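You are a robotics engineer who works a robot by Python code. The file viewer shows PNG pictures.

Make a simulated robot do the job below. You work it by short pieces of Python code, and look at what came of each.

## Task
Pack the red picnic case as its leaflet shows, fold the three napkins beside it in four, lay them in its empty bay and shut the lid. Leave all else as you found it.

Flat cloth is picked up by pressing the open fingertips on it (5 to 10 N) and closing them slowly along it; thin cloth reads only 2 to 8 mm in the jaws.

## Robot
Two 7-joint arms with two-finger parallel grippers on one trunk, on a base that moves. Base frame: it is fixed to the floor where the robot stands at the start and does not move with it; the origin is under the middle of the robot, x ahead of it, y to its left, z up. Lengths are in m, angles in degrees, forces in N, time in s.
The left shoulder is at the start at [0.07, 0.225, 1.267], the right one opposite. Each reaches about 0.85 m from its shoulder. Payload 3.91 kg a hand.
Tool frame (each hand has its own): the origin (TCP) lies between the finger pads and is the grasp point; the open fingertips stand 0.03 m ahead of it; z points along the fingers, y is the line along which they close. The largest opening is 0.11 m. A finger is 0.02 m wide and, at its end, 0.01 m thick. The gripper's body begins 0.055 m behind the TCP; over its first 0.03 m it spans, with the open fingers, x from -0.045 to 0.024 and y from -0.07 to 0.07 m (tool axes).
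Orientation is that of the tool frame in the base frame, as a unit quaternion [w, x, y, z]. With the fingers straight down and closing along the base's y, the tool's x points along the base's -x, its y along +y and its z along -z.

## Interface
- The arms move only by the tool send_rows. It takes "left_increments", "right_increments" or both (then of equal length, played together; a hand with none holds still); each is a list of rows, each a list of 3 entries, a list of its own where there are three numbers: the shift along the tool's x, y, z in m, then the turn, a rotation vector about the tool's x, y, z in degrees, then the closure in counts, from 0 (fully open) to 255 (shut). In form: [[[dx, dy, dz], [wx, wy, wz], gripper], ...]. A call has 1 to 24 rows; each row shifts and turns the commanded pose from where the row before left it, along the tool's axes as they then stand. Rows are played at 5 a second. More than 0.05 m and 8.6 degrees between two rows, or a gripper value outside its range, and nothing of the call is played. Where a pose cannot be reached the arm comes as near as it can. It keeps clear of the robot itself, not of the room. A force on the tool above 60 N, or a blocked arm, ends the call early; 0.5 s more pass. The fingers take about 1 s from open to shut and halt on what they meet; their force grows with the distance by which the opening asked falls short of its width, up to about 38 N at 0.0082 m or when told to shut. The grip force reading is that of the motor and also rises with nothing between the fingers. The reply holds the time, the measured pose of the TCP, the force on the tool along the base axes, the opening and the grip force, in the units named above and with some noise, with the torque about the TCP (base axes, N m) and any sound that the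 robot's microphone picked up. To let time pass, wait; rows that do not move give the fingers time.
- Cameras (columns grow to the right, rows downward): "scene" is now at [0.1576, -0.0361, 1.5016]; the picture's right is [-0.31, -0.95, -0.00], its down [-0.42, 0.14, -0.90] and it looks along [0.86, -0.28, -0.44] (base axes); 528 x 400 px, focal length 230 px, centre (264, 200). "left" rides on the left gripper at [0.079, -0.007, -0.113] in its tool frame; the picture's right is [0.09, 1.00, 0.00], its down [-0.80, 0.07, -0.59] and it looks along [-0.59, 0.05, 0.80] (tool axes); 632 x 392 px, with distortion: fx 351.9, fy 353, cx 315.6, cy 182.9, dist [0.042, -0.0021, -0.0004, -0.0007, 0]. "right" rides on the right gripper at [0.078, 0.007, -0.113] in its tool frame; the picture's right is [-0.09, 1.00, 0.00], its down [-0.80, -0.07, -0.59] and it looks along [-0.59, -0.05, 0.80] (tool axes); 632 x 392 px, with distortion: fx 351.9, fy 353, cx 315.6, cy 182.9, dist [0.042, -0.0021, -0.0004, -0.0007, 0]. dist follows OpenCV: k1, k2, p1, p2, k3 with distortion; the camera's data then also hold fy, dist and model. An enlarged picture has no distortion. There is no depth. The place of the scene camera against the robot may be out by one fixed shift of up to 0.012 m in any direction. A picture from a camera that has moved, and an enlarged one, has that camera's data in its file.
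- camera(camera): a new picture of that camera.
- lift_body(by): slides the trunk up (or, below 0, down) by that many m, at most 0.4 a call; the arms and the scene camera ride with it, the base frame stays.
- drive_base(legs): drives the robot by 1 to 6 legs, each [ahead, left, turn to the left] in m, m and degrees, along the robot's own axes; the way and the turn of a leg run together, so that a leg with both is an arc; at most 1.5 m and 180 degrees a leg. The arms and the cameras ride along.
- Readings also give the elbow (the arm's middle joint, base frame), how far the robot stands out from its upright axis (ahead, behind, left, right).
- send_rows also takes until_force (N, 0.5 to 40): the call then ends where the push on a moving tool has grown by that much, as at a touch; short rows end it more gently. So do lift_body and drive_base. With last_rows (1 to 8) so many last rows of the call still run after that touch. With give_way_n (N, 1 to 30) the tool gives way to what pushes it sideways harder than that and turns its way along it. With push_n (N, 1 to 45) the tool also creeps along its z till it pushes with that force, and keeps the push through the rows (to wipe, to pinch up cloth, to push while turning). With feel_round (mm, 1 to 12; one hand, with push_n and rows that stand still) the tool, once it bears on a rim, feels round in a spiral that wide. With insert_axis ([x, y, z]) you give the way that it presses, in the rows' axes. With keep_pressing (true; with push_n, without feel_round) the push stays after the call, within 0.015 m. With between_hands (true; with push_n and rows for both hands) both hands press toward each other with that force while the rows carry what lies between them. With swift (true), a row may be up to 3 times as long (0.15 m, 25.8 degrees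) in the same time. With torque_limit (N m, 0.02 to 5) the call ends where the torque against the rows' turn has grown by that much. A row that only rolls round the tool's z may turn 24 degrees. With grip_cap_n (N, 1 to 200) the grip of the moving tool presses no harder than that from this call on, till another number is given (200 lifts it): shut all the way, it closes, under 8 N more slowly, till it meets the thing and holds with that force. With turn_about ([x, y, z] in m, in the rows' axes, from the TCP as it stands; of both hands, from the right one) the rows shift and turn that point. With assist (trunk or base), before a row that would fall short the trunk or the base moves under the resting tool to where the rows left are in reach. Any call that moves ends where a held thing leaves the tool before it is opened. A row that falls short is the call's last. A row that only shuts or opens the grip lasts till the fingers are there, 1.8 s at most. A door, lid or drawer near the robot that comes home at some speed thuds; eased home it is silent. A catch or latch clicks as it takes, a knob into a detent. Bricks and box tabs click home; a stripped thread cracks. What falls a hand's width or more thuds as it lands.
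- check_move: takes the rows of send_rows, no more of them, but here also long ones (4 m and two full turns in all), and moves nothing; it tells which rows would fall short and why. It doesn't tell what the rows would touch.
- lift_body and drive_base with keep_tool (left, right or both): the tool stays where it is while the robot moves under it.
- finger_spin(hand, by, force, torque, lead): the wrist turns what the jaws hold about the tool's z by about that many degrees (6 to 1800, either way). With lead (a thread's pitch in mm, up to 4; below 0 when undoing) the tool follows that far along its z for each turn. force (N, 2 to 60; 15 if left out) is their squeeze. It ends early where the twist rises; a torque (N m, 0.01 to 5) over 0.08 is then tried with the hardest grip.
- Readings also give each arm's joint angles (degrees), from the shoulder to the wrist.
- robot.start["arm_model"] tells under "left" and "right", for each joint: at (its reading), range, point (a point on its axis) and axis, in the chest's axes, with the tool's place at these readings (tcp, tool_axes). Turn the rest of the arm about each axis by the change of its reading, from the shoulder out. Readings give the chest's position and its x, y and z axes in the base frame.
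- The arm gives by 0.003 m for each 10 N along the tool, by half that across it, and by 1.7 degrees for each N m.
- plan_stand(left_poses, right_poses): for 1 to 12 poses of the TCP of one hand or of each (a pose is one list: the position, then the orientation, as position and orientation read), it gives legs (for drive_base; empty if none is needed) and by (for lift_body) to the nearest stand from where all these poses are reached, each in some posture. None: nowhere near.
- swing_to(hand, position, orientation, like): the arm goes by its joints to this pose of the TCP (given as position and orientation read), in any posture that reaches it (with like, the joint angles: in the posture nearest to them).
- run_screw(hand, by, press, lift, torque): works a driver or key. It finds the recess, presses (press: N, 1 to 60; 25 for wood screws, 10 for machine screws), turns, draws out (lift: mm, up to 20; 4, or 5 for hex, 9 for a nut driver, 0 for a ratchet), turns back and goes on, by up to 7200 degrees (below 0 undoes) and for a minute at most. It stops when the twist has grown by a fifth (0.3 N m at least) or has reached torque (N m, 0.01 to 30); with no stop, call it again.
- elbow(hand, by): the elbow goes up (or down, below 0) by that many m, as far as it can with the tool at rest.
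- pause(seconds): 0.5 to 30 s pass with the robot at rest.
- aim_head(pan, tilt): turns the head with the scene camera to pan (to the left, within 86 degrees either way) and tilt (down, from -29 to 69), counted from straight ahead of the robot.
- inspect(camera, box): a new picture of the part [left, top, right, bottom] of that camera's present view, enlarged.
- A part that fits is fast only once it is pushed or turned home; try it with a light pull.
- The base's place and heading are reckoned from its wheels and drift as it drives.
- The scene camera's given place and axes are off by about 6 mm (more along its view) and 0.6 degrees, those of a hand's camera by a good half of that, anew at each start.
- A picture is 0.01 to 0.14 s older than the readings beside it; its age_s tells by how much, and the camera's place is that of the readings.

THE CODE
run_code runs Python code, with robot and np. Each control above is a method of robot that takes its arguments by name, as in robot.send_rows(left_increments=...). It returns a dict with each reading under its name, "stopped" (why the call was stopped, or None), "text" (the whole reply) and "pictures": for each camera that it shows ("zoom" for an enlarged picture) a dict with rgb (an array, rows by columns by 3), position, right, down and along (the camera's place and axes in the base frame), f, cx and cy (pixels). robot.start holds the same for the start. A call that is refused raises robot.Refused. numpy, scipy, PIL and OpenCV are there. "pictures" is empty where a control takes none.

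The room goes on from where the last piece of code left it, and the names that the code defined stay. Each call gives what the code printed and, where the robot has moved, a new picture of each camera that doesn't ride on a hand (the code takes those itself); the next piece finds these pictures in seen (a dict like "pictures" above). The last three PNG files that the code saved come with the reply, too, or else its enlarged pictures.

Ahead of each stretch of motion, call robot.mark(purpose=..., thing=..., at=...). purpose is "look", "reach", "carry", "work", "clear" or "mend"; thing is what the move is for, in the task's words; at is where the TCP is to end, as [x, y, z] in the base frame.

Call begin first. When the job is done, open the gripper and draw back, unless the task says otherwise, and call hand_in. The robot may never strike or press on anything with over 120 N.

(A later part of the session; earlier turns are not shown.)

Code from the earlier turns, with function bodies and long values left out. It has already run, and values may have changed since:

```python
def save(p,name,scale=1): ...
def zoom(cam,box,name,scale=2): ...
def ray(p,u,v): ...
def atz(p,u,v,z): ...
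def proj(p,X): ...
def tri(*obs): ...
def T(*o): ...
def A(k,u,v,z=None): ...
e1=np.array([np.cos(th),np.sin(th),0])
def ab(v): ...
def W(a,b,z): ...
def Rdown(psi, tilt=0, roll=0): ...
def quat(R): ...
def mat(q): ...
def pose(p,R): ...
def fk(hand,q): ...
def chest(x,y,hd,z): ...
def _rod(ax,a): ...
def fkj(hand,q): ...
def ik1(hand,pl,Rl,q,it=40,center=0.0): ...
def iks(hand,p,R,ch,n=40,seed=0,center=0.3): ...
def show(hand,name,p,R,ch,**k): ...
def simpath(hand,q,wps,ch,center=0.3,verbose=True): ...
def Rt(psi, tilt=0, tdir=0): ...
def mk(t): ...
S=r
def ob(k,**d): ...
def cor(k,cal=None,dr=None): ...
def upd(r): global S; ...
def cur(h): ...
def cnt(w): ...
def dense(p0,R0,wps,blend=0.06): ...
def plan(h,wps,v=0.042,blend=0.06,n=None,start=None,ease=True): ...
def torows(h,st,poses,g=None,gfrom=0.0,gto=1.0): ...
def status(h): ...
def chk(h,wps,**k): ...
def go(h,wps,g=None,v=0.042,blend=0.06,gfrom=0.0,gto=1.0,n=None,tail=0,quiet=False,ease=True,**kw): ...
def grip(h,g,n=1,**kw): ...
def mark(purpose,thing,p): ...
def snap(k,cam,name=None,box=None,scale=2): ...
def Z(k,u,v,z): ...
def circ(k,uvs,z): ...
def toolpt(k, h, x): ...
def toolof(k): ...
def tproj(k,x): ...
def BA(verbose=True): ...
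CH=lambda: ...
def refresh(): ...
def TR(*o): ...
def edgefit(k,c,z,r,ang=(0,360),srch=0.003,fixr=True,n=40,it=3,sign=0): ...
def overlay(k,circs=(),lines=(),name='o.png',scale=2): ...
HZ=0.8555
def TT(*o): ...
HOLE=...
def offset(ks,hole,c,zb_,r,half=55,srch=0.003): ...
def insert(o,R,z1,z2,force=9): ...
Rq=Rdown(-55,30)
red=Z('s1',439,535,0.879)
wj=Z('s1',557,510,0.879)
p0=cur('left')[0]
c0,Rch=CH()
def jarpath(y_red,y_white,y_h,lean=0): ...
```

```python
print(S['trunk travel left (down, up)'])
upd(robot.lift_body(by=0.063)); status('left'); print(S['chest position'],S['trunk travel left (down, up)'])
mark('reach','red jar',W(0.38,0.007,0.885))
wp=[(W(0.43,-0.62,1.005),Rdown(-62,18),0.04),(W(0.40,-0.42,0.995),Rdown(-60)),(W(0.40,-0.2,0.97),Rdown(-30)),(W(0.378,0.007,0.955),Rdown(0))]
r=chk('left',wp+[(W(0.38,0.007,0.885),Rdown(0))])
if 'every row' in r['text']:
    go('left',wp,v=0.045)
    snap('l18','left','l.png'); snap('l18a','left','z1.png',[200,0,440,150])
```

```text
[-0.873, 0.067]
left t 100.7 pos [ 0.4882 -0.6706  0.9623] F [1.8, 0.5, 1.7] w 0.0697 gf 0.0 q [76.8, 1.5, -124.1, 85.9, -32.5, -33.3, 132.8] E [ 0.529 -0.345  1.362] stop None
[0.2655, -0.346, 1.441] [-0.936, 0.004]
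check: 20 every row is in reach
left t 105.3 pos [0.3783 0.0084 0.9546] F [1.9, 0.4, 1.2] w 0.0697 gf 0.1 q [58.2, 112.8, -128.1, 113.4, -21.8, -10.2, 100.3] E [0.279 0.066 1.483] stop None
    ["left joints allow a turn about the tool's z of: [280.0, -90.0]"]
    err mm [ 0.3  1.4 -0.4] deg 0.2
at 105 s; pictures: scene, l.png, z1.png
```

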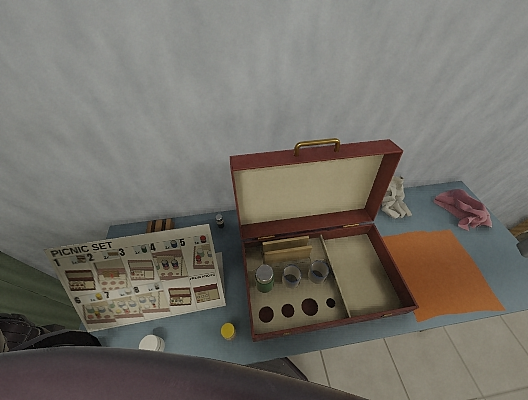

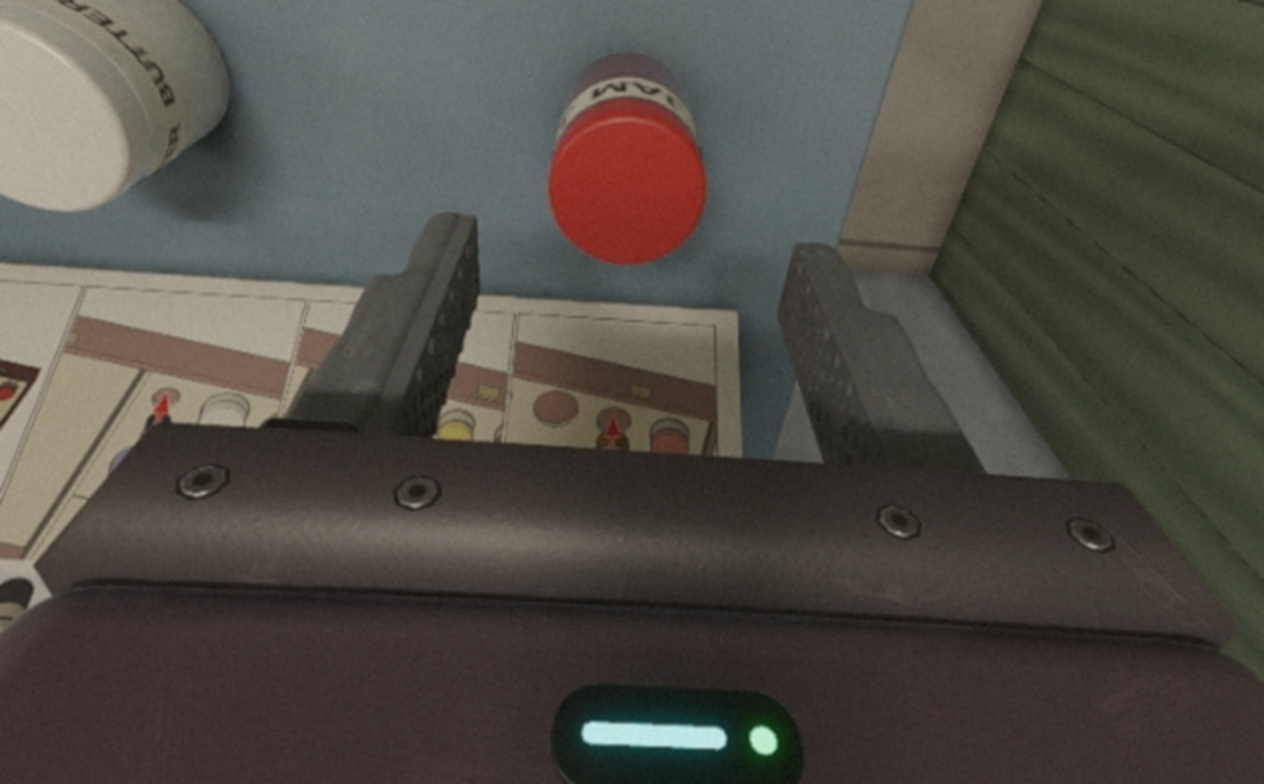

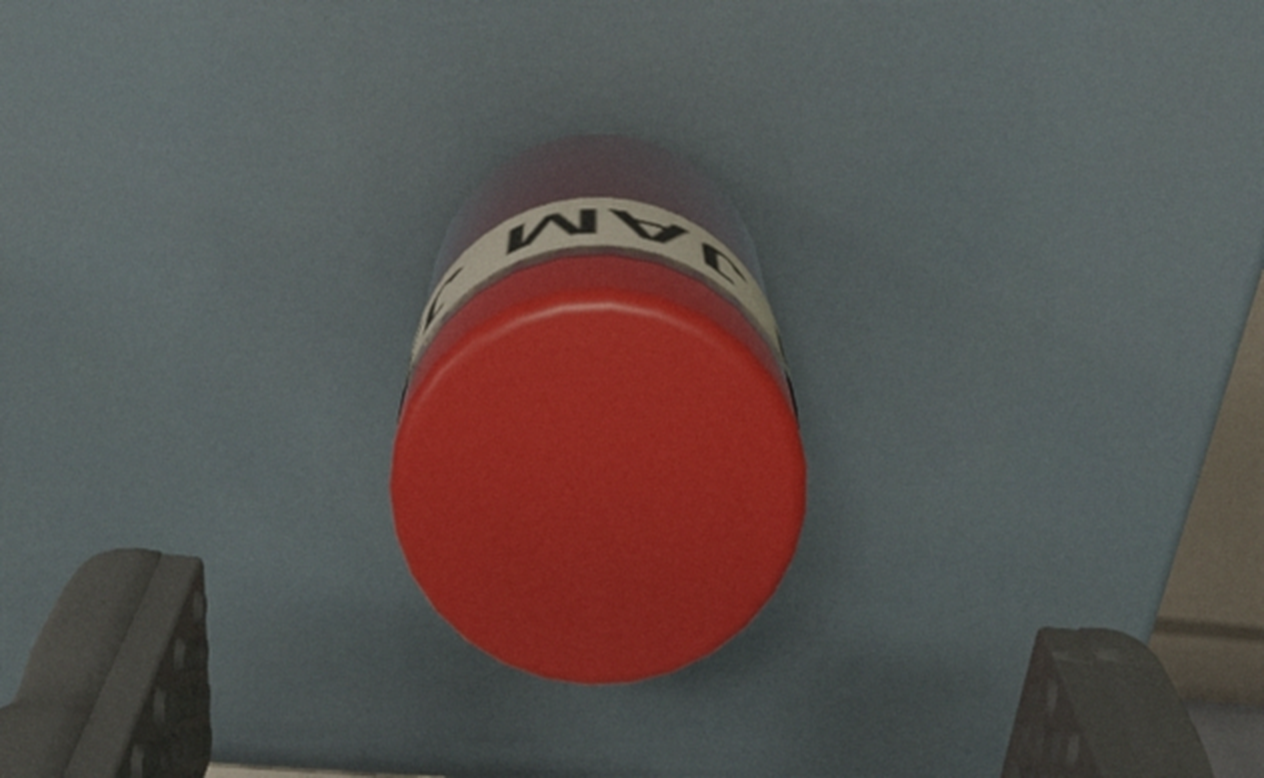

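```python
tp=[(390,480),(430,600),(520,672),(600,686),(690,668),(775,585),(806,485),(770,370),(680,303),(590,288),(480,322),(412,400)]
for z in (0.872,0.876,0.880,0.884): print(z,circ('l18a',tp,z)[:2])
print('near bottom',Z('l18a',605,134,0.819))
for z in (0.868,0.874,0.88): print(z,circ('l18',[(0,27),(60,47),(110,100),(133,160),(115,197),(65,212),(0,192)],z)[:2])
print(Z('l18',230,88,0.819),Z('l18',205,25,0.819))
```

```text
0.872 (array([0.382 , 0.0072]), np.float64(0.0231))
0.876 (array([0.3803, 0.007 ]), np.float64(0.0226))
0.88 (array([0.3786, 0.0069]), np.float64(0.0221))
0.884 (array([0.377 , 0.0067]), np.float64(0.0216))
near bottom [0.356  0.0059 0.819 ]
0.868 (array([ 0.3796, -0.1566]), np.float64(0.0255))
0.874 (array([ 0.3772, -0.1518]), np.float64(0.0247))
0.88 (array([ 0.3748, -0.1471]), np.float64(0.024))
[ 0.38   -0.1254  0.819 ] [ 0.3614 -0.1282  0.819 ]
at 105 s; pictures: none, as the robot has not moved
```

```python
go('left',[(W(0.3788,0.0068,0.885),Rdown(0))],v=0.025)
grip('left',255,grip_cap_n=25)
mark('carry','red jar',W(0.4015,-0.4853,0.892))
Rb=Rdown(-70)
wp=[(W(0.385,0.0,0.975),Rdown(0),0.04),(W(0.41,-0.2,0.975),Rdown(-30)),(W(0.4015,-0.40,0.985),Rdown(-60)),(W(0.4015,-0.4853,0.985),Rb,0.02),(W(0.4015,-0.4853,0.941),Rb)]
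r=chk('left',wp+[(W(0.4015,-0.4853,0.888),Rb)])
if 'every row' in r['text'] and 0.04<S['left_grip_width']<0.05:
    go('left',wp,v=0.045)
    snap('s19','scene','z1.png',[230,280,310,340])
    snap('l19','left','l.png',[220,0,420,124])
```

```text
left t 106.4 pos [0.3788 0.0066 0.8852] F [1.0, 0.8, 0.5] w 0.0697 gf 0.1 q [48.6, 93.2, -132.5, 101.4, -6.2, -9.3, 110.1] E [0.361 0.053 1.433] stop None
    ["left joints allow a turn about the tool's z of: [280.0, -60.0]"]
    err mm [ 0.  -0.2  0.2] deg 0.17
left t 108.0 pos [0.3789 0.006  0.8858] F [2.2, -0.1, 2.0] w 0.0432 gf 22.5 q [48.5, 93.3, -132.5, 101.5, -6.0, -9.2, 110.0] E [0.361 0.053 1.433] stop None
    ["left joints allow a turn about the tool's z of: [280.0, -60.0]"]
check: 17 every row is in reach
left t 112.1 pos [ 0.4038 -0.485   0.9408] F [0.3, -0.3, -0.5] w 0.0432 gf 22.6 q [64.3, 20.2, -111.0, 102.7, -65.1, -30.0, 122.0] E [ 0.532 -0.245  1.31 ] stop None
    ["left joints allow a turn about the tool's z of: [310.0, -60.0]"]
    err mm [ 2.3  0.3 -0.2] deg 0.32
at 112 s; pictures: scene, z1.png, l.png
```

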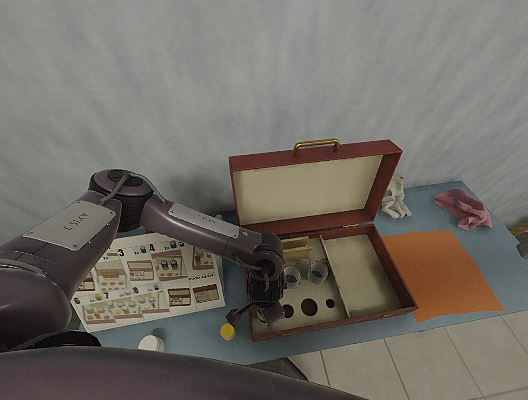

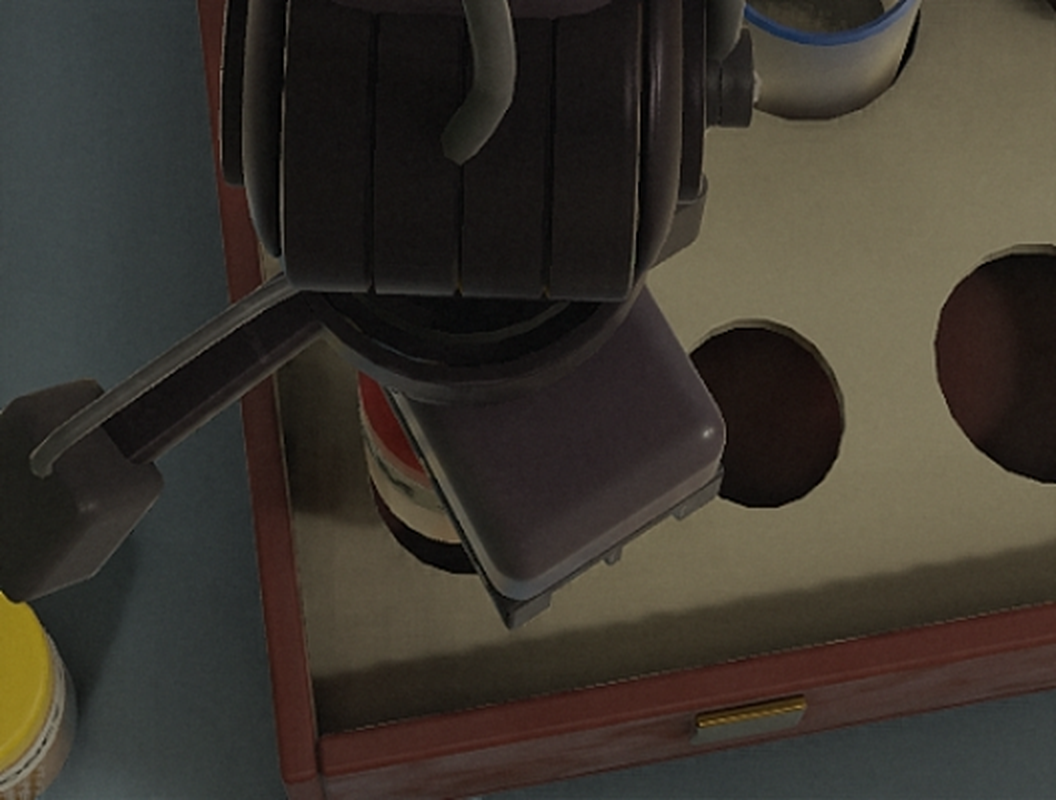

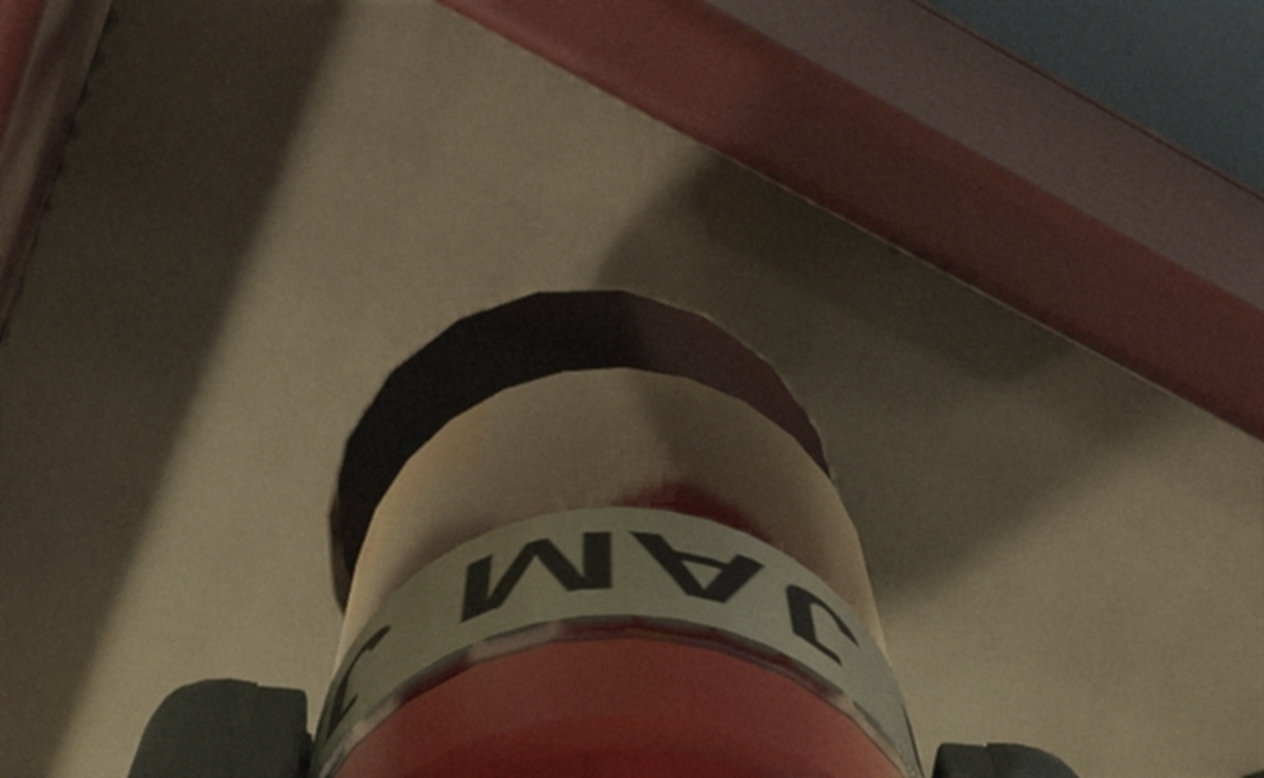

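```python
def offset(ks,hole,c,zb_,r,half=55,srch=0.003,angs={},wz=0.15,draw=True):
    h=HOLE[hole]; rows=[];rhs=[]
    for i,k in enumerate(ks):
        cp=ab(cor(k)['position']); d=cp[:2]-np.array(h[:2]); t=np.degrees(np.arctan2(d[1],d[0])); an=angs.get(k,(t-half,t+half))
        hf=edgefit(k,h[:2],HZ,h[2],an,srch=0.0025,sign=1); ff=edgefit(k,c,zb_,r,an,srch=srch,sign=-1)
        sl=d/(cp[2]-zb_); o=hf[0]-ff[0]; print(k,'hole',hf,'item',ff,'off',o)
        rows+= [[1,0,sl[0]],[0,1,sl[1]]]; rhs+=list(o)
        if draw: overlay(k,[(*hf[0],HZ,h[2],'cyan'),(*ff[0],zb_,r,'yellow')],name=f'o{i}.png',scale=1 if draw==1.5 else 2)
    rows.append([0,0,wz]); rhs.append(0)
    s=np.linalg.lstsq(np.array(rows),np.array(rhs),rcond=None)[0]; print('move by',s[:2],'dz',s[2],'res',np.array(rows)@s-rhs); return s
p=ab(cur('left')[0]); o=offset(['s19','l19'],'B1',p,p[2]-0.0665,0.0219,angs={'s19':(105,175)},wz=0.4,draw=1.5)
```

```text
s19 hole (array([ 0.4017, -0.4853]), 0.0233, 0.04) item (array([ 0.4035, -0.4836]), 0.0219, 0.04) off [-0.0018 -0.0017]
l19 hole (array([ 0.401 , -0.4863]), 0.0233, 0.08) item (array([ 0.4028, -0.4848]), 0.0219, 0.04) off [-0.0018 -0.0015]
move by [-0.0018 -0.0016] dz 0.00010162529840985319 res [ 0.  0. -0. -0.  0.]
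at 112 s; pictures: o0.png, o1.png
```

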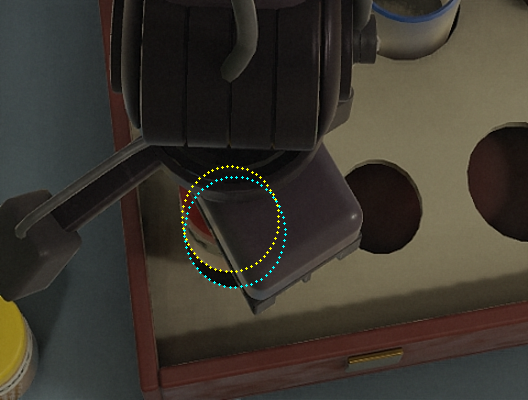

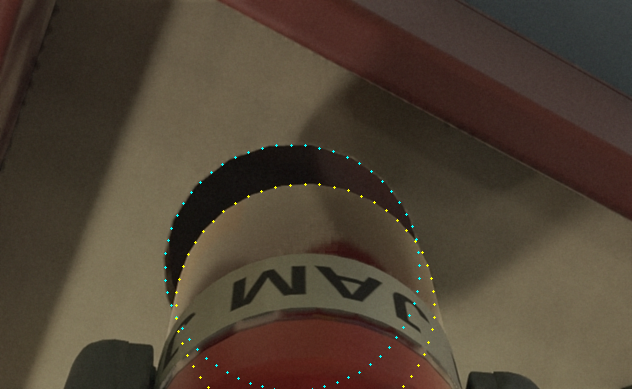

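```python
insert(o,Rb,0.928,0.887)
assert S['stopped'] and S['left_position'][2]<0.897
mark('clear','red jar',W(0.402,-0.4866,0.95))
grip('left',cnt(0.055))
mark('reach','yellow jar',W(0.374,-0.370,0.885))
p=ab(cur('left')[0])
wp=[(W(p[0],p[1],0.955),Rb,0.025),(W(0.374,-0.370,0.95),Rb)]
r=chk('left',wp+[(W(0.374,-0.37,0.885),Rb)])
if 'every row' in r['text']:
    go('left',wp,v=0.04,g=cnt(0.062),gfrom=0.4)
    snap('l20a','left','z1.png',[200,0,440,150])
```

```text
left t 113.0 pos [ 0.4023 -0.4873  0.9277] F [1.2, 0.4, 0.2] w 0.0432 gf 22.4 q [63.0, 19.3, -111.7, 100.3, -63.3, -30.4, 119.9] E [ 0.529 -0.248  1.303] stop None
    ["left joints allow a turn about the tool's z of: [310.0, -60.0]"]
    err mm [ 0.4 -0.6 -0.3] deg 0.24
left t 115.3 pos [ 0.402  -0.4869  0.8937] F [0.4, 0.6, -0.1] w 0.0432 gf 22.2 q [59.6, 18.1, -113.4, 94.5, -58.3, -31.3, 114.7] E [ 0.519 -0.251  1.287] stop stopped in row 6 (left hand): the force on the tool changed by as much as was asked; the commanded pose now lies on the row's line, as far along as the tool got
    ["left joints allow a turn about the tool's z of: [310.0, -250.0]", "stopped in row 6 (left hand): the force on the tool changed by as much as was asked; the commanded pose now lies on the row's line, as far along as the tool got"]
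    err mm [ 0.1 -0.3  6.7] deg 0.24
left t 116.0 pos [ 0.4017 -0.4859  0.8937] F [2.1, 0.5, 0.6] w 0.0552 gf 0.1 q [59.6, 18.2, -113.4, 94.6, -58.3, -31.2, 114.7] E [ 0.519 -0.25   1.287] stop None
    ["left joints allow a turn about the tool's z of: [310.0, -250.0]"]
check: 7 every row is in reach
left t 117.7 pos [ 0.3738 -0.3704  0.9503] F [1.9, -0.3, 0.9] w 0.0622 gf 0.1 q [63.1, 40.6, -117.5, 121.2, -58.7, -40.1, 116.0] E [ 0.523 -0.138  1.324] stop None
    ["left joints allow a turn about the tool's z of: [300.0, -60.0]"]
    err mm [-0.2 -0.4  0.3] deg 0.32
at 118 s; pictures: scene, z1.png
```

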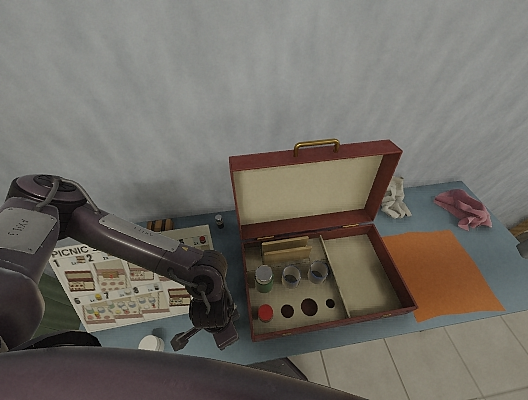

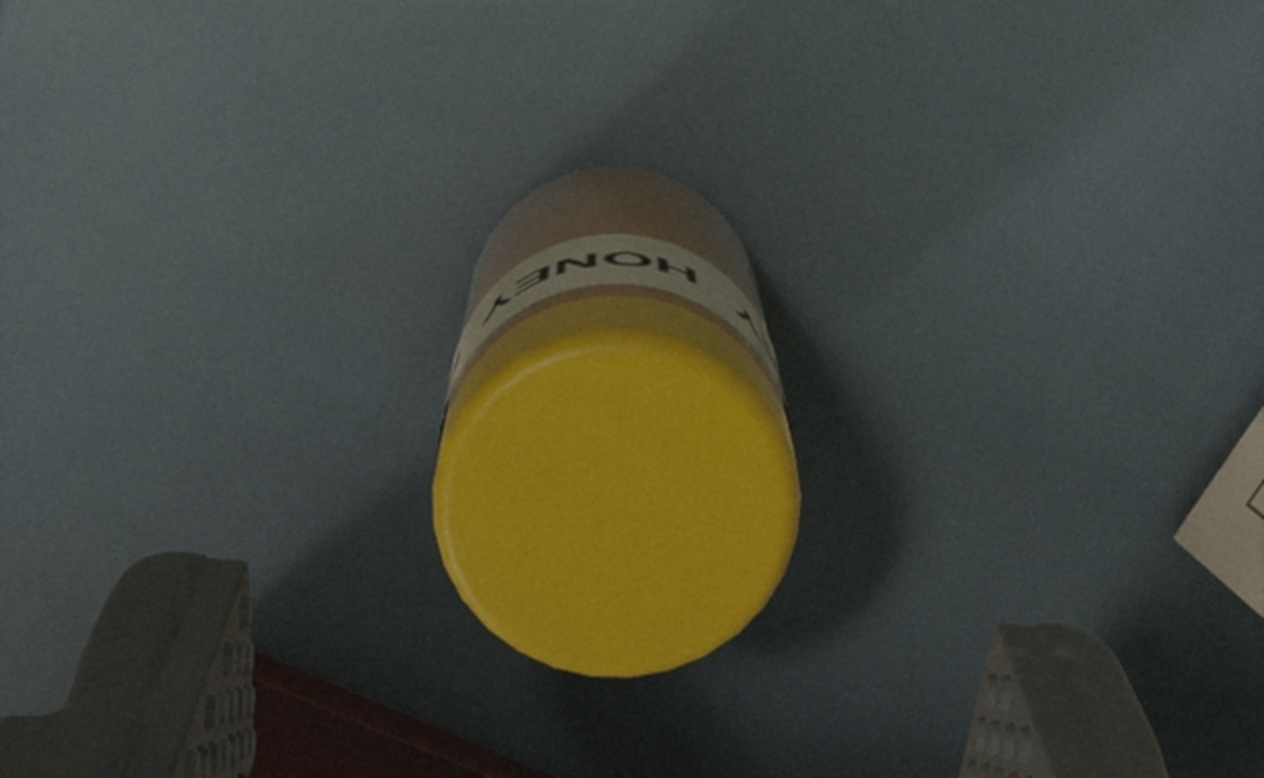

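```python
tp=[(433,497),(465,595),(540,660),(615,679),(700,657),(772,585),(801,500),(770,405),(700,345),(615,329),(520,355),(455,420)]
for z in (0.875,0.879,0.883): print(z,circ('l20a',tp,z)[:2])
nb=Z('l20a',612,166,0.819); print(nb, nb[:2]+0.019*np.array([0.342,-0.94]))
c=circ('l20a',tp,0.879)[0]
assert np.linalg.norm(c-[0.374,-0.37])<0.005
go('left',[(W(c[0],c[1],0.885),Rb)],v=0.025)
grip('left',255)
mark('carry','yellow jar',W(0.4005,-0.5532,0.892))
Rb2=Rdown(-80)
wp=[(W(c[0]+0.005,c[1],0.985),Rb,0.025),(W(0.4005,-0.5532,0.985),Rb2,0.025),(W(0.4005,-0.5532,0.941),Rb2)]
r=chk('left',wp+[(W(0.4005,-0.5532,0.888),Rb2)])
if 'every row' in r['text'] and 0.034<S['left_grip_width']<0.042:
    go('left',wp,v=0.04)
    snap('s21','scene','z1.png',[250,280,330,340])
    snap('l21','left','l.png',[220,0,420,124])
    snap('r21','right','r.png',[450,0,632,110])
```

```text
0.875 (array([ 0.3742, -0.3724]), np.float64(0.0196))
0.879 (array([ 0.3734, -0.3709]), np.float64(0.0192))
0.883 (array([ 0.3727, -0.3694]), np.float64(0.0187))
[ 0.3646 -0.3529  0.819 ] [ 0.3711 -0.3708]
left t 118.7 pos [ 0.3735 -0.3705  0.8845] F [1.9, 1.1, 2.1] w 0.0622 gf 0.0 q [57.5, 36.5, -121.6, 109.3, -46.3, -40.3, 105.5] E [ 0.514 -0.153  1.297] stop None
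    ["left joints allow a turn about the tool's z of: [290.0, -250.0]"]
    err mm [ 0.1  0.4 -0.5] deg 0.43
left t 120.8 pos [ 0.3732 -0.3707  0.8853] F [0.1, 2.9, 7.7] w 0.0371 gf 21.3 q [57.5, 36.7, -121.5, 109.5, -46.4, -40.4, 105.5] E [ 0.514 -0.153  1.297] stop None
    ["left joints allow a turn about the tool's z of: [290.0, -250.0]"]
check: 10 every row is in reach
left t 123.8 pos [ 0.4002 -0.5532  0.9402] F [2.1, 1.0, 0.8] w 0.0371 gf 22.1 q [67.3, 6.5, -112.6, 91.2, -65.0, -23.3, 115.7] E [ 0.523 -0.317  1.318] stop None
    ["left joints allow a turn about the tool's z of: [310.0, -70.0]"]
    err mm [-0.3  0.  -0.8] deg 0.26
at 124 s; pictures: scene, z1.png, l.png, r.png
```

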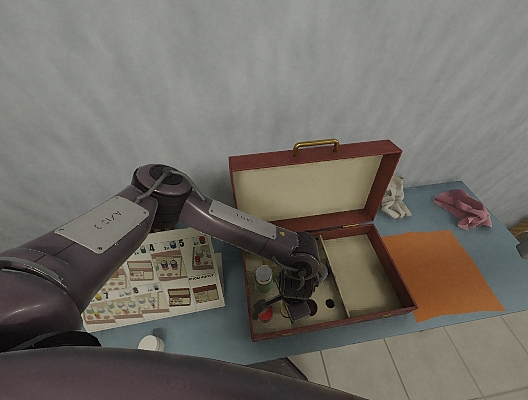

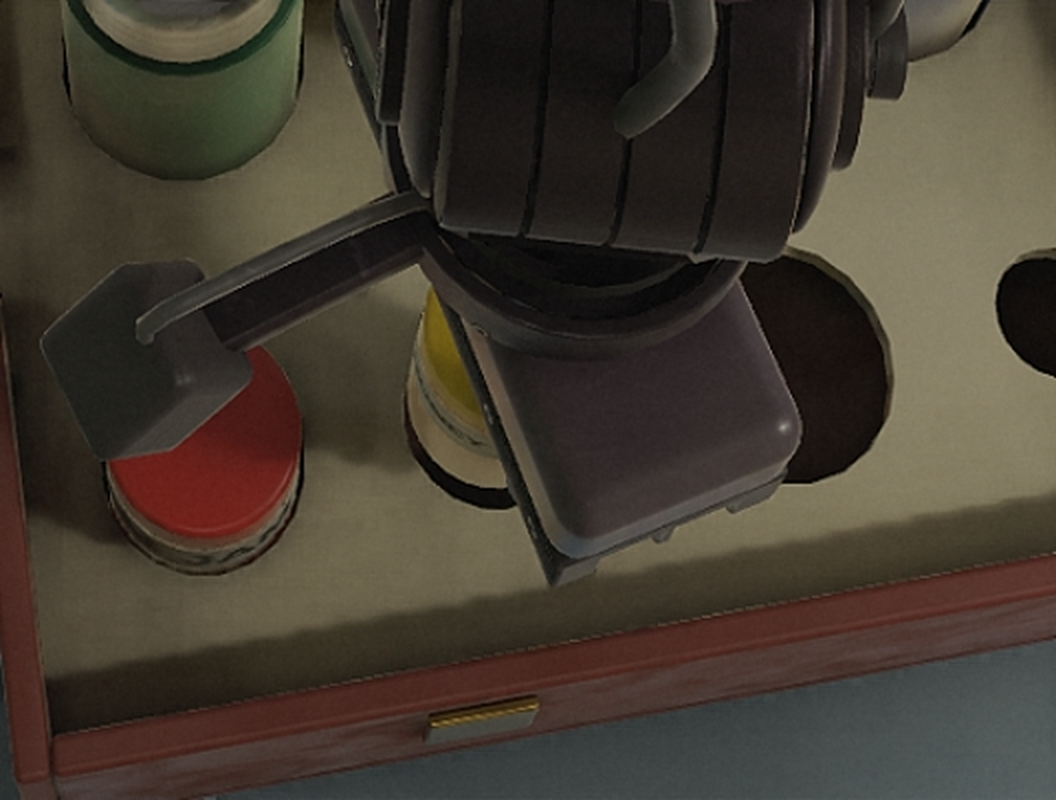

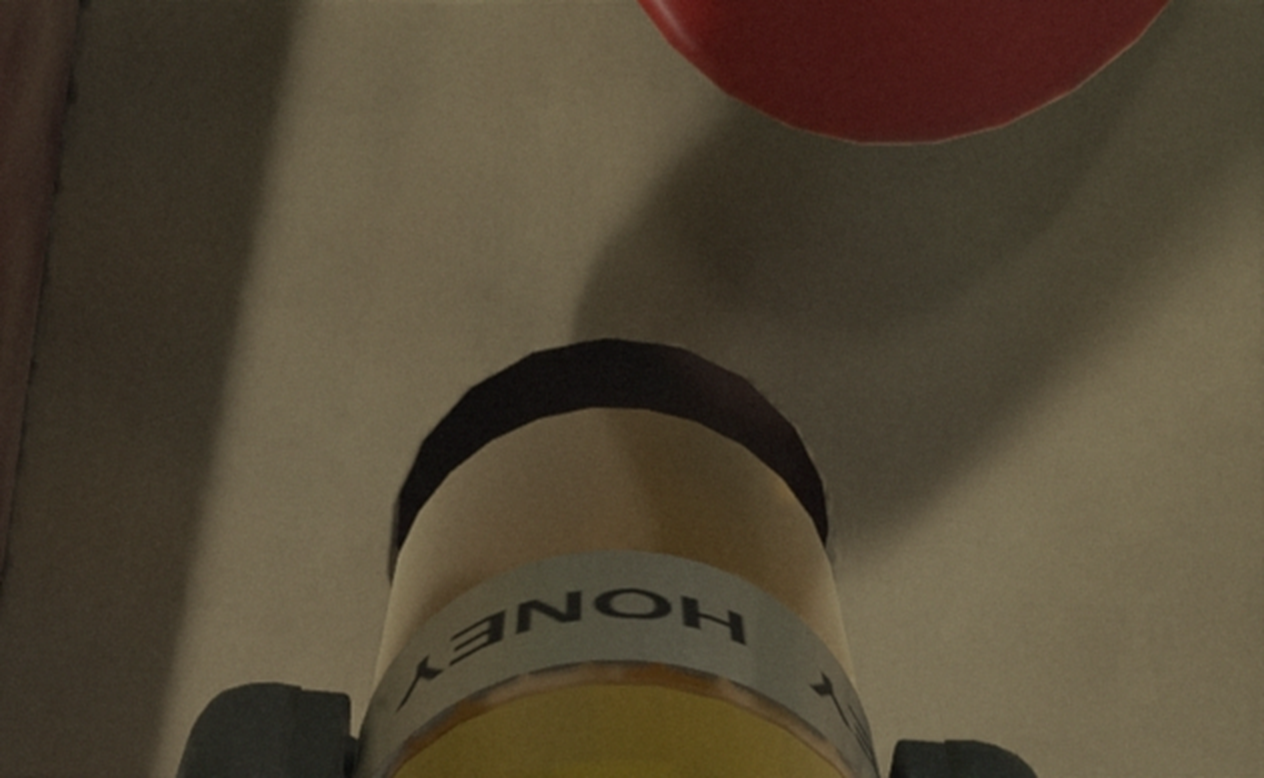

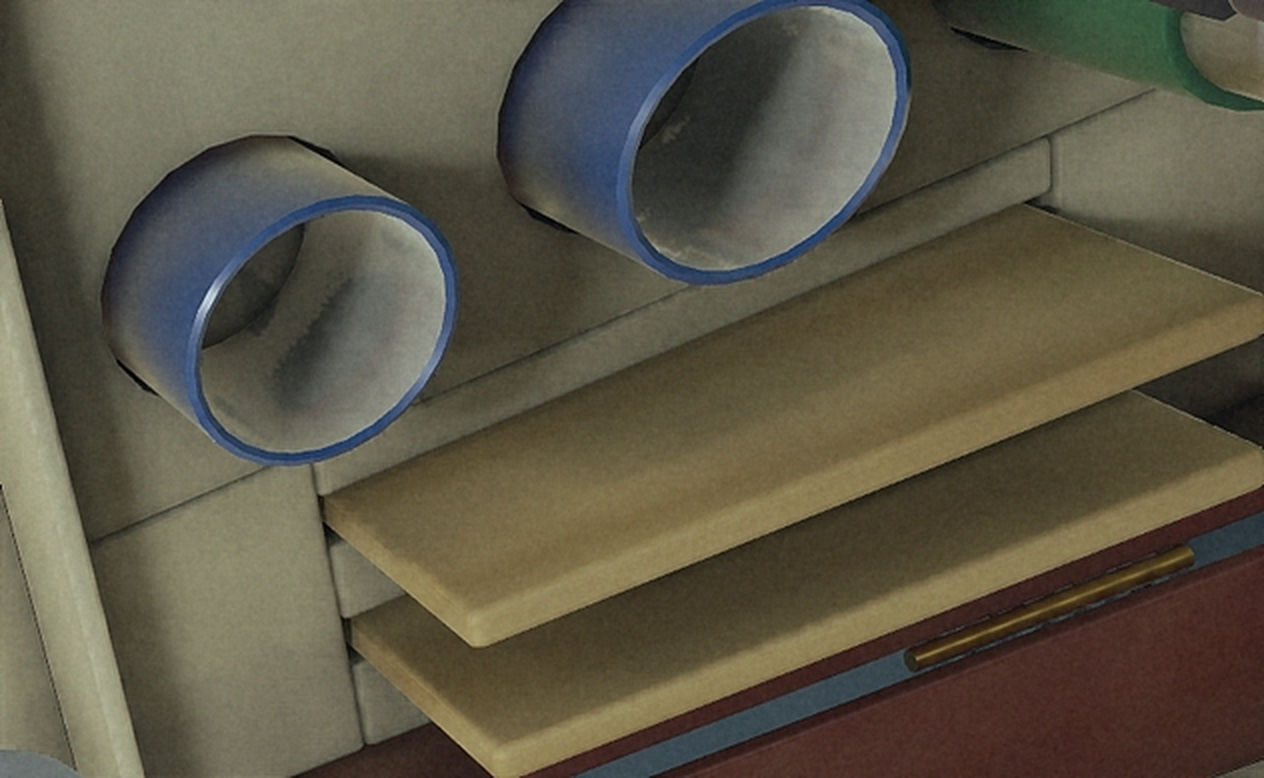

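```python
p=ab(cur('left')[0]); o=offset(['s21','l21'],'B2',p,p[2]-0.066,0.0189,angs={'s21':(105,175)},wz=0.4,draw=False)
assert np.abs(o).max()<0.003
insert(o,Rb2,0.928,0.887)
assert S['stopped'] and S['left_position'][2]<0.897
mark('clear','yellow jar',W(0.4005,-0.553,0.96))
grip('left',cnt(0.050))
mark('reach','white jar',W(0.377,-0.151,0.882))
p=ab(cur('left')[0]); Rw=Rdown(-35)
wp=[(W(p[0],p[1],0.96),Rb2,0.03),(W(0.39,-0.38,0.96),Rdown(-60)),(W(0.377,-0.151,0.945),Rw)]
r=chk('left',wp+[(W(0.377,-0.151,0.882),Rw)])
if 'every row' in r['text']:
    go('left',wp,v=0.045,g=cnt(0.072),gfrom=0.4)
    snap('l22','left','z1.png',[200,0,440,150])
```

```text
s21 hole (array([ 0.4005, -0.5532]), 0.0202, 0.08) item (array([ 0.4002, -0.5515]), 0.0189, 0.04) off [ 0.0003 -0.0017]
l21 hole (array([ 0.4001, -0.5542]), 0.0202, 0.07) item (array([ 0.3994, -0.5528]), 0.0189, 0.04) off [ 0.0007 -0.0014]
move by [ 0.0005 -0.0016] dz 0.00026756596428623565 res [ 0.0002  0.0001 -0.0002 -0.0001  0.0001]
left t 124.7 pos [ 0.4002 -0.5549  0.9279] F [0.8, 0.7, 0.3] w 0.0371 gf 22.2 q [66.1, 5.8, -113.4, 88.8, -63.5, -23.4, 113.7] E [ 0.518 -0.319  1.312] stop None
    ["left joints allow a turn about the tool's z of: [310.0, -80.0]"]
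    err mm [-0.5 -0.1 -0.1] deg 0.24
left t 126.9 pos [ 0.4007 -0.5546  0.8932] F [0.3, 1.0, 1.0] w 0.0371 gf 22.0 q [62.4, 4.6, -115.4, 82.7, -59.1, -23.8, 109.1] E [ 0.508 -0.322  1.295] stop stopped in row 6 (left hand): the force on the tool changed by as much as was asked; the commanded pose now lies on the row's line, as far along as the tool got
    ["left joints allow a turn about the tool's z of: [300.0, -240.0]", "stopped in row 6 (left hand): the force on the tool changed by as much as was asked; the commanded pose now lies on the row's line, as far along as the tool got"]
    err mm [-0.   0.2  6.2] deg 0.26
left t 127.7 pos [ 0.4016 -0.5549  0.8937] F [0.8, 0.9, 1.4] w 0.0501 gf 0.1 q [62.5, 4.6, -115.3, 82.6, -59.2, -23.6, 109.0] E [ 0.508 -0.322  1.295] stop None
    ["left joints allow a turn about the tool's z of: [300.0, -240.0]"]
check: 14 every row is in reach
left t 131.2 pos [ 0.3765 -0.1508  0.9417] F [0.4, 0.3, 0.7] w 0.0721 gf 0.2 q [50.5, 91.7, -121.7, 125.6, -21.8, -32.1, 87.2] E [0.371 0.049 1.429] stop None
    ["left joints allow a turn about the tool's z of: [260.0, -80.0]"]
    err mm [-0.5  0.2 -3.3] deg 0.67
at 131 s; pictures: scene, z1.png
```

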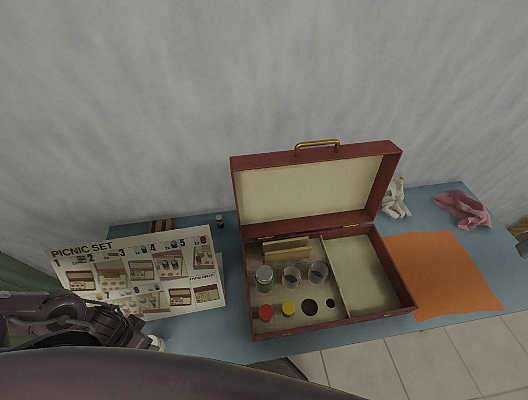

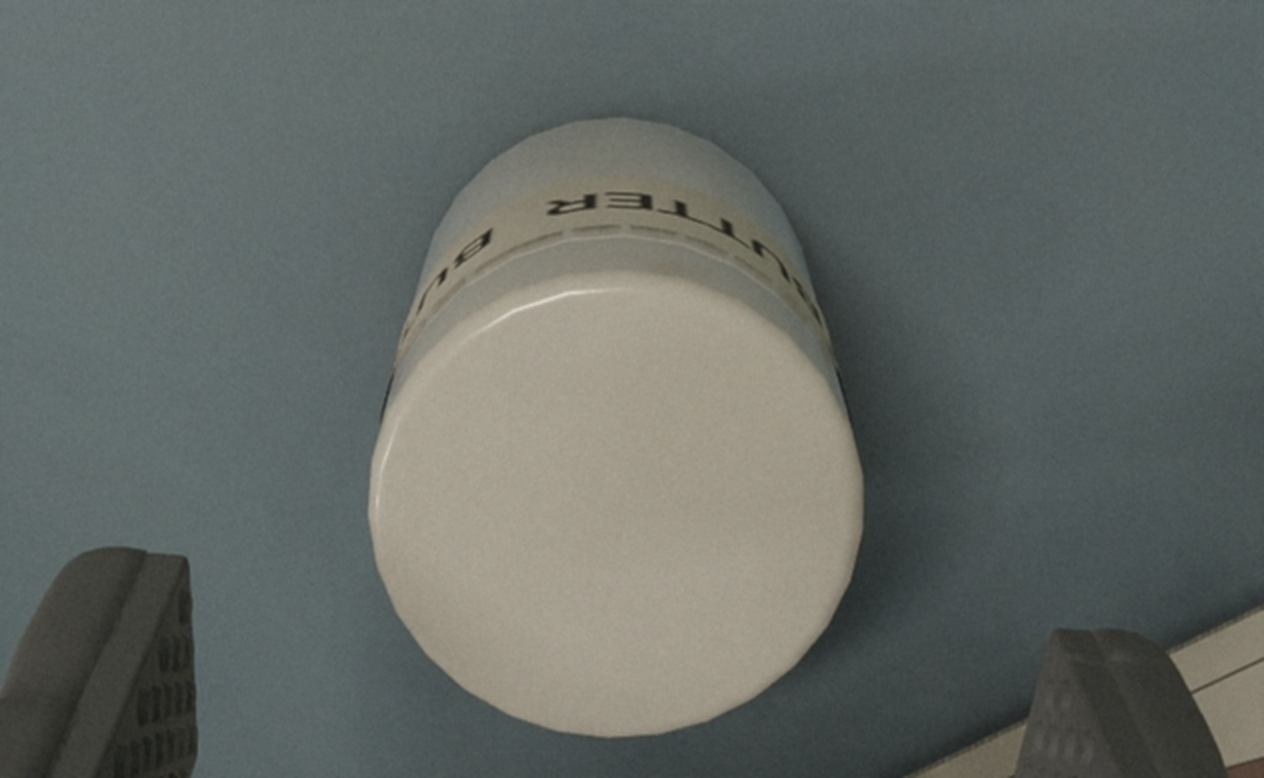

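```python
tp=[(368,510),(400,625),(490,706),(610,739),(720,712),(815,635),(864,500),(830,380),(740,296),(615,269),(490,305),(400,395)]
for z in (0.871,0.875,0.879): print(z,circ('l22',tp,z)[:2])
nb=Z('l22',615,117,0.819); print(nb, nb[:2]+0.025*np.array([0.819,-0.574]))
c=circ('l22',tp,0.875)[0]
assert np.linalg.norm(c-[0.377,-0.151])<0.005
go('left',[(W(c[0],c[1],0.884),Rw)],v=0.025)
grip('left',255)
mark('carry','white jar',W(0.3998,-0.6235,0.892))
Rb3=Rdown(-80)
wp=[(W(c[0]+0.01,c[1]-0.01,0.96),Rw,0.04),(W(0.40,-0.36,0.985),Rdown(-58)),(W(0.3998,-0.624,0.985),Rb3,0.025),(W(0.3998,-0.624,0.94),Rb3)]
r=chk('left',wp+[(W(0.3998,-0.624,0.888),Rb3)])
if 'every row' in r['text'] and 0.045<S['left_grip_width']<0.054:
    go('left',wp,v=0.045)
    snap('s23','scene','z1.png',[270,275,350,335])
    snap('l23','left','l.png',[220,0,420,124])
    p=ab(cur('left')[0]); o=offset(['s23','l23'],'B3',p,p[2]-0.065,0.0249,angs={'s23':(105,165)},wz=0.4,draw=False)
```

```text
0.871 (array([ 0.3775, -0.1522]), np.float64(0.0259))
0.875 (array([ 0.3759, -0.1513]), np.float64(0.0253))
0.879 (array([ 0.3744, -0.1504]), np.float64(0.0248))
[ 0.3533 -0.1382  0.819 ] [ 0.3738 -0.1525]
left t 132.3 pos [ 0.3753 -0.1518  0.8837] F [0.9, 0.3, 3.0] w 0.0721 gf 0.0 q [45.4, 79.6, -123.4, 114.6, -14.1, -31.4, 89.9] E [0.408 0.025 1.385] stop None
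    ["left joints allow a turn about the tool's z of: [260.0, -80.0]"]
    err mm [-0.7 -0.5 -0.3] deg 0.34
left t 133.9 pos [ 0.3759 -0.1514  0.8838] F [1.5, 1.0, 1.6] w 0.0489 gf 22.4 q [45.5, 79.6, -123.2, 114.5, -14.8, -31.2, 90.3] E [0.408 0.025 1.385] stop None
    ["left joints allow a turn about the tool's z of: [260.0, -80.0]"]
check: 17 every row is in reach
left t 137.7 pos [ 0.4005 -0.6237  0.9394] F [0.6, -0.3, -0.1] w 0.0489 gf 22.0 q [66.8, -5.9, -111.3, 75.5, -66.0, -18.2, 113.5] E [ 0.495 -0.376  1.318] stop None
    ["left joints allow a turn about the tool's z of: [130.0, -80.0]"]
    err mm [ 0.7  0.3 -0.6] deg 0.4
s23 hole (array([ 0.3999, -0.623 ]), 0.0262, 0.08) item (array([ 0.4005, -0.6221]), 0.0249, 0.04) off [-0.0005 -0.0009]
l23 hole (array([ 0.3996, -0.6242]), 0.0262, 0.08) item (array([ 0.4   , -0.6234]), 0.0249, 0.04) off [-0.0003 -0.0008]
move by [-0.0004 -0.0009] dz 0.00012559479022215868 res [ 0.0001  0.0001 -0.0001 -0.0001  0.0001]
at 138 s; pictures: scene, z1.png, l.png
```

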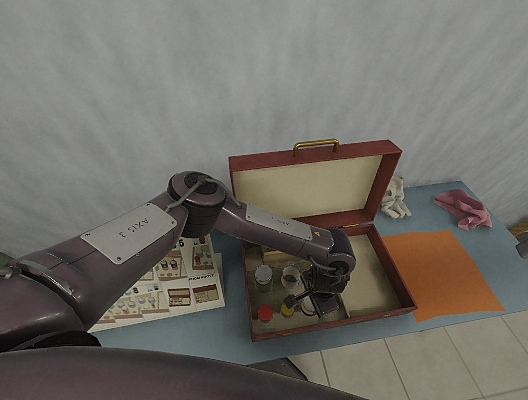

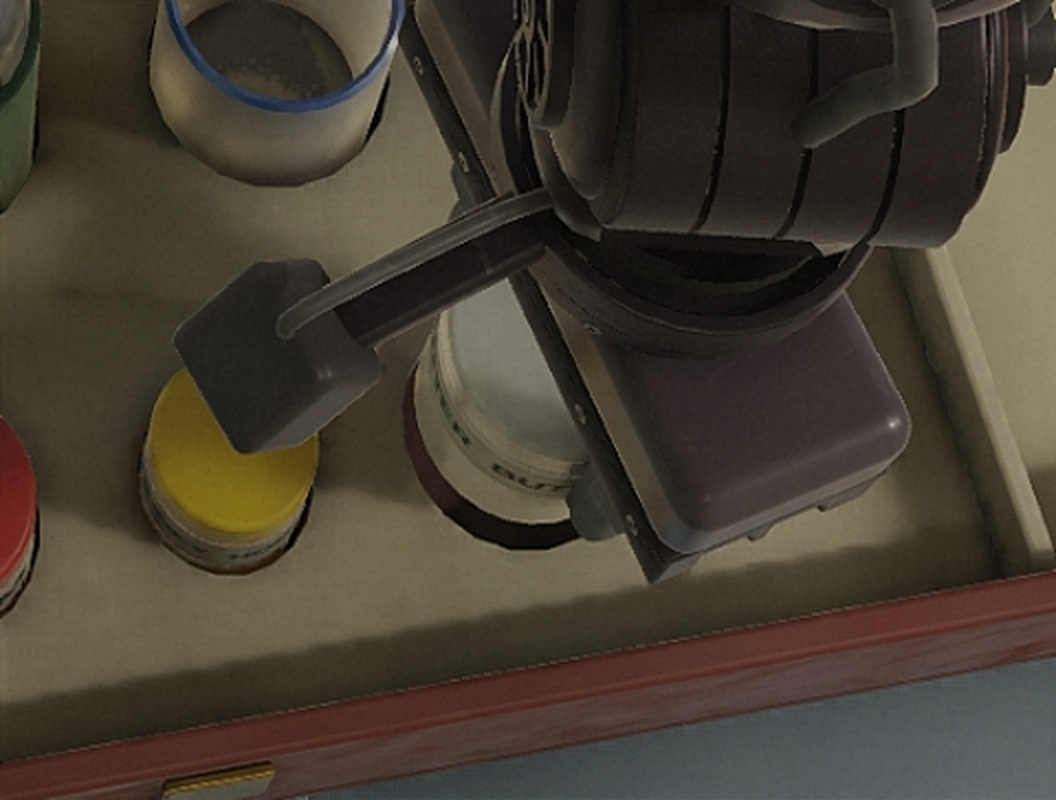

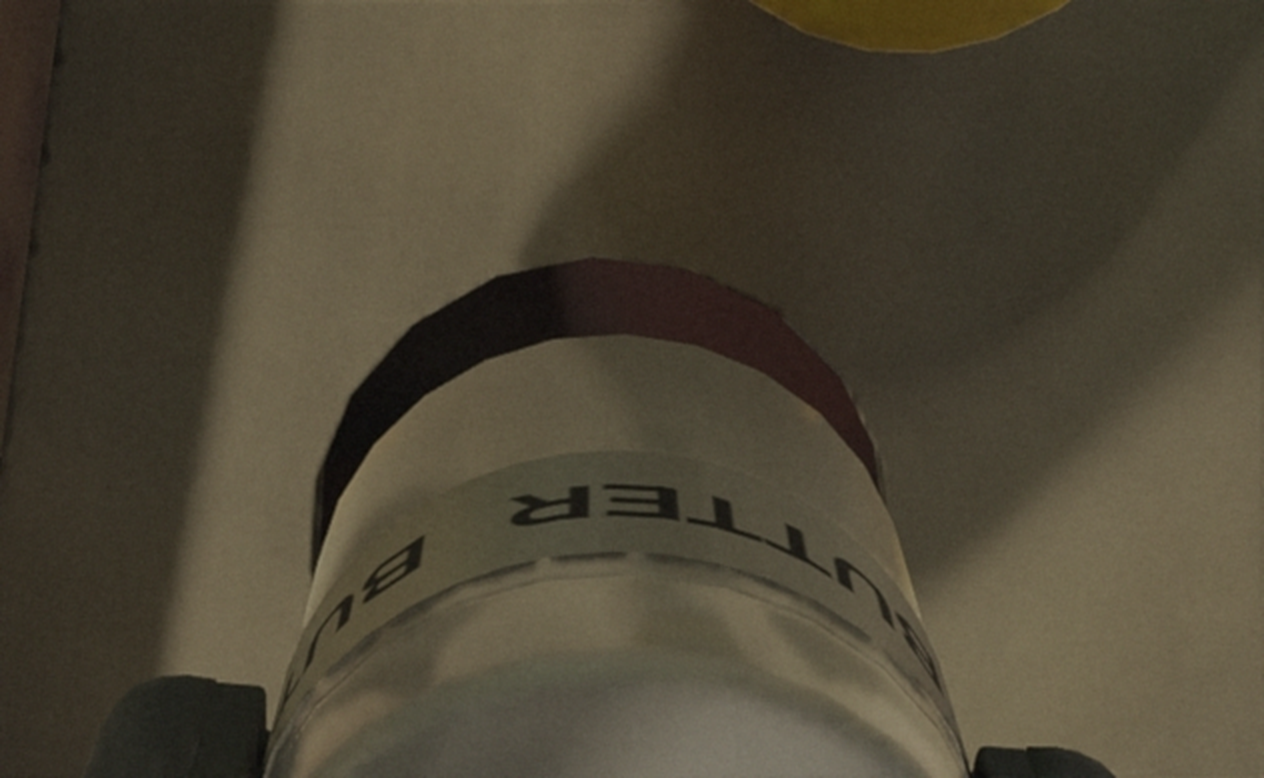

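```python
insert(o,Rb3,0.927,0.886)
assert S['stopped'] and S['left_position'][2]<0.896
mark('clear','white jar',W(0.40,-0.624,0.98))
grip('left',cnt(0.058))
Rs=Rdown(-65,12); sh=np.array([0.7656,-0.3626]); hx=ab(Rdown(-65)[:,0])[:2]
Ts=W(*(sh+0.003*hx),0.888)
mark('reach','salt shaker',Ts)
p=ab(cur('left')[0])
wp=[(W(p[0],p[1],1.0),Rb3,0.04),(W(0.55,-0.37,1.16),Rdown(-70,8)),(W(0.73,-0.32,1.15),Rs),(Ts-0.16*Rs[:,2],Rs,0.04),(Ts-0.065*Rs[:,2],Rs)]
r=chk('left',wp+[(Ts,Rs)])
simpath('left',np.array(S['left_joint angles']),[(str(i),w[0],w[1]) for i,w in enumerate(wp+[(Ts,Rs)])],CH(),center=0.1)
if 'every row' in r['text']:
    go('left',wp,v=0.046,g=cnt(0.045),gfrom=0.3)
    snap('l24','left','z1.png',[200,0,440,150])
```

```text
left t 138.6 pos [ 0.4001 -0.6249  0.927 ] F [0.8, 0.5, 1.0] w 0.0489 gf 22.4 q [65.5, -6.7, -112.1, 72.7, -64.7, -17.6, 111.3] E [ 0.49  -0.378  1.312] stop None
    ["left joints allow a turn about the tool's z of: [120.0, -200.0]"]
    err mm [-0.  -0.2  0. ] deg 0.5
left t 140.9 pos [ 0.3995 -0.6253  0.8917] F [-0.9, 0.7, 0.3] w 0.0489 gf 22.0 q [61.5, -8.3, -114.5, 66.2, -60.4, -18.2, 107.3] E [ 0.476 -0.381  1.294] stop stopped in row 6 (left hand): the force on the tool changed by as much as was asked; the commanded pose now lies on the row's line, as far along as the tool got
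    ["left joints allow a turn about the tool's z of: [100.0, -190.0]", "stopped in row 6 (left hand): the force on the tool changed by as much as was asked; the commanded pose now lies on the row's line, as far along as the tool got"]
    err mm [-0.6 -0.7  5.7] deg 0.05
left t 141.7 pos [ 0.3996 -0.6239  0.8919] F [0.7, 0.8, 1.2] w 0.0579 gf 0.0 q [61.5, -8.1, -114.5, 66.5, -60.4, -18.4, 107.4] E [ 0.477 -0.38   1.294] stop None
    ["left joints allow a turn about the tool's z of: [100.0, -190.0]"]
check: 22 every row is in reach
   0 [  70.   -3. -103.   82.  -76.  -19.  117.] E [ 0.51 -0.37  1.33] W [ 0.42 -0.63  1.26] m 8 jump 6
   1 [ 101.   61. -107.  127.  -73.   -2.  106.] E [ 0.5  -0.06  1.47] W [ 0.54 -0.34  1.42] m 9 jump 7
   2 [  95.   59. -104.   90.  -69.    5.   78.] E [ 0.51 -0.07  1.45] W [ 0.7  -0.27  1.41] m 11 jump 6
   3 [  79.   51. -100.   76.  -59.    2.   71.] E [ 0.53 -0.1   1.4 ] W [ 0.73 -0.28  1.3 ] m 18 jump 4
   4 [ 66.  40. -95.  58. -52.   0.  63.] E [ 0.53 -0.15  1.34] W [ 0.74 -0.3   1.21] m 27 jump 5
   5 [ 59.  28. -92.  38. -48.   3.  55.] E [ 0.52 -0.2   1.3 ] W [ 0.74 -0.31  1.15] m 33 jump 8
left t 146.6 pos [ 0.7585 -0.3482  0.9512] F [2.2, 1.6, 2.3] w 0.0439 gf 0.1 q [74.4, 40.1, -111.8, 62.5, -44.4, 6.8, 72.8] E [ 0.541 -0.149  1.369] stop None
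    ["left joints allow a turn about the tool's z of: [260.0, -360.0]"]
    err mm [-0.1 -0.6 -0.4] deg 0.25
at 147 s; pictures: scene, z1.png
```

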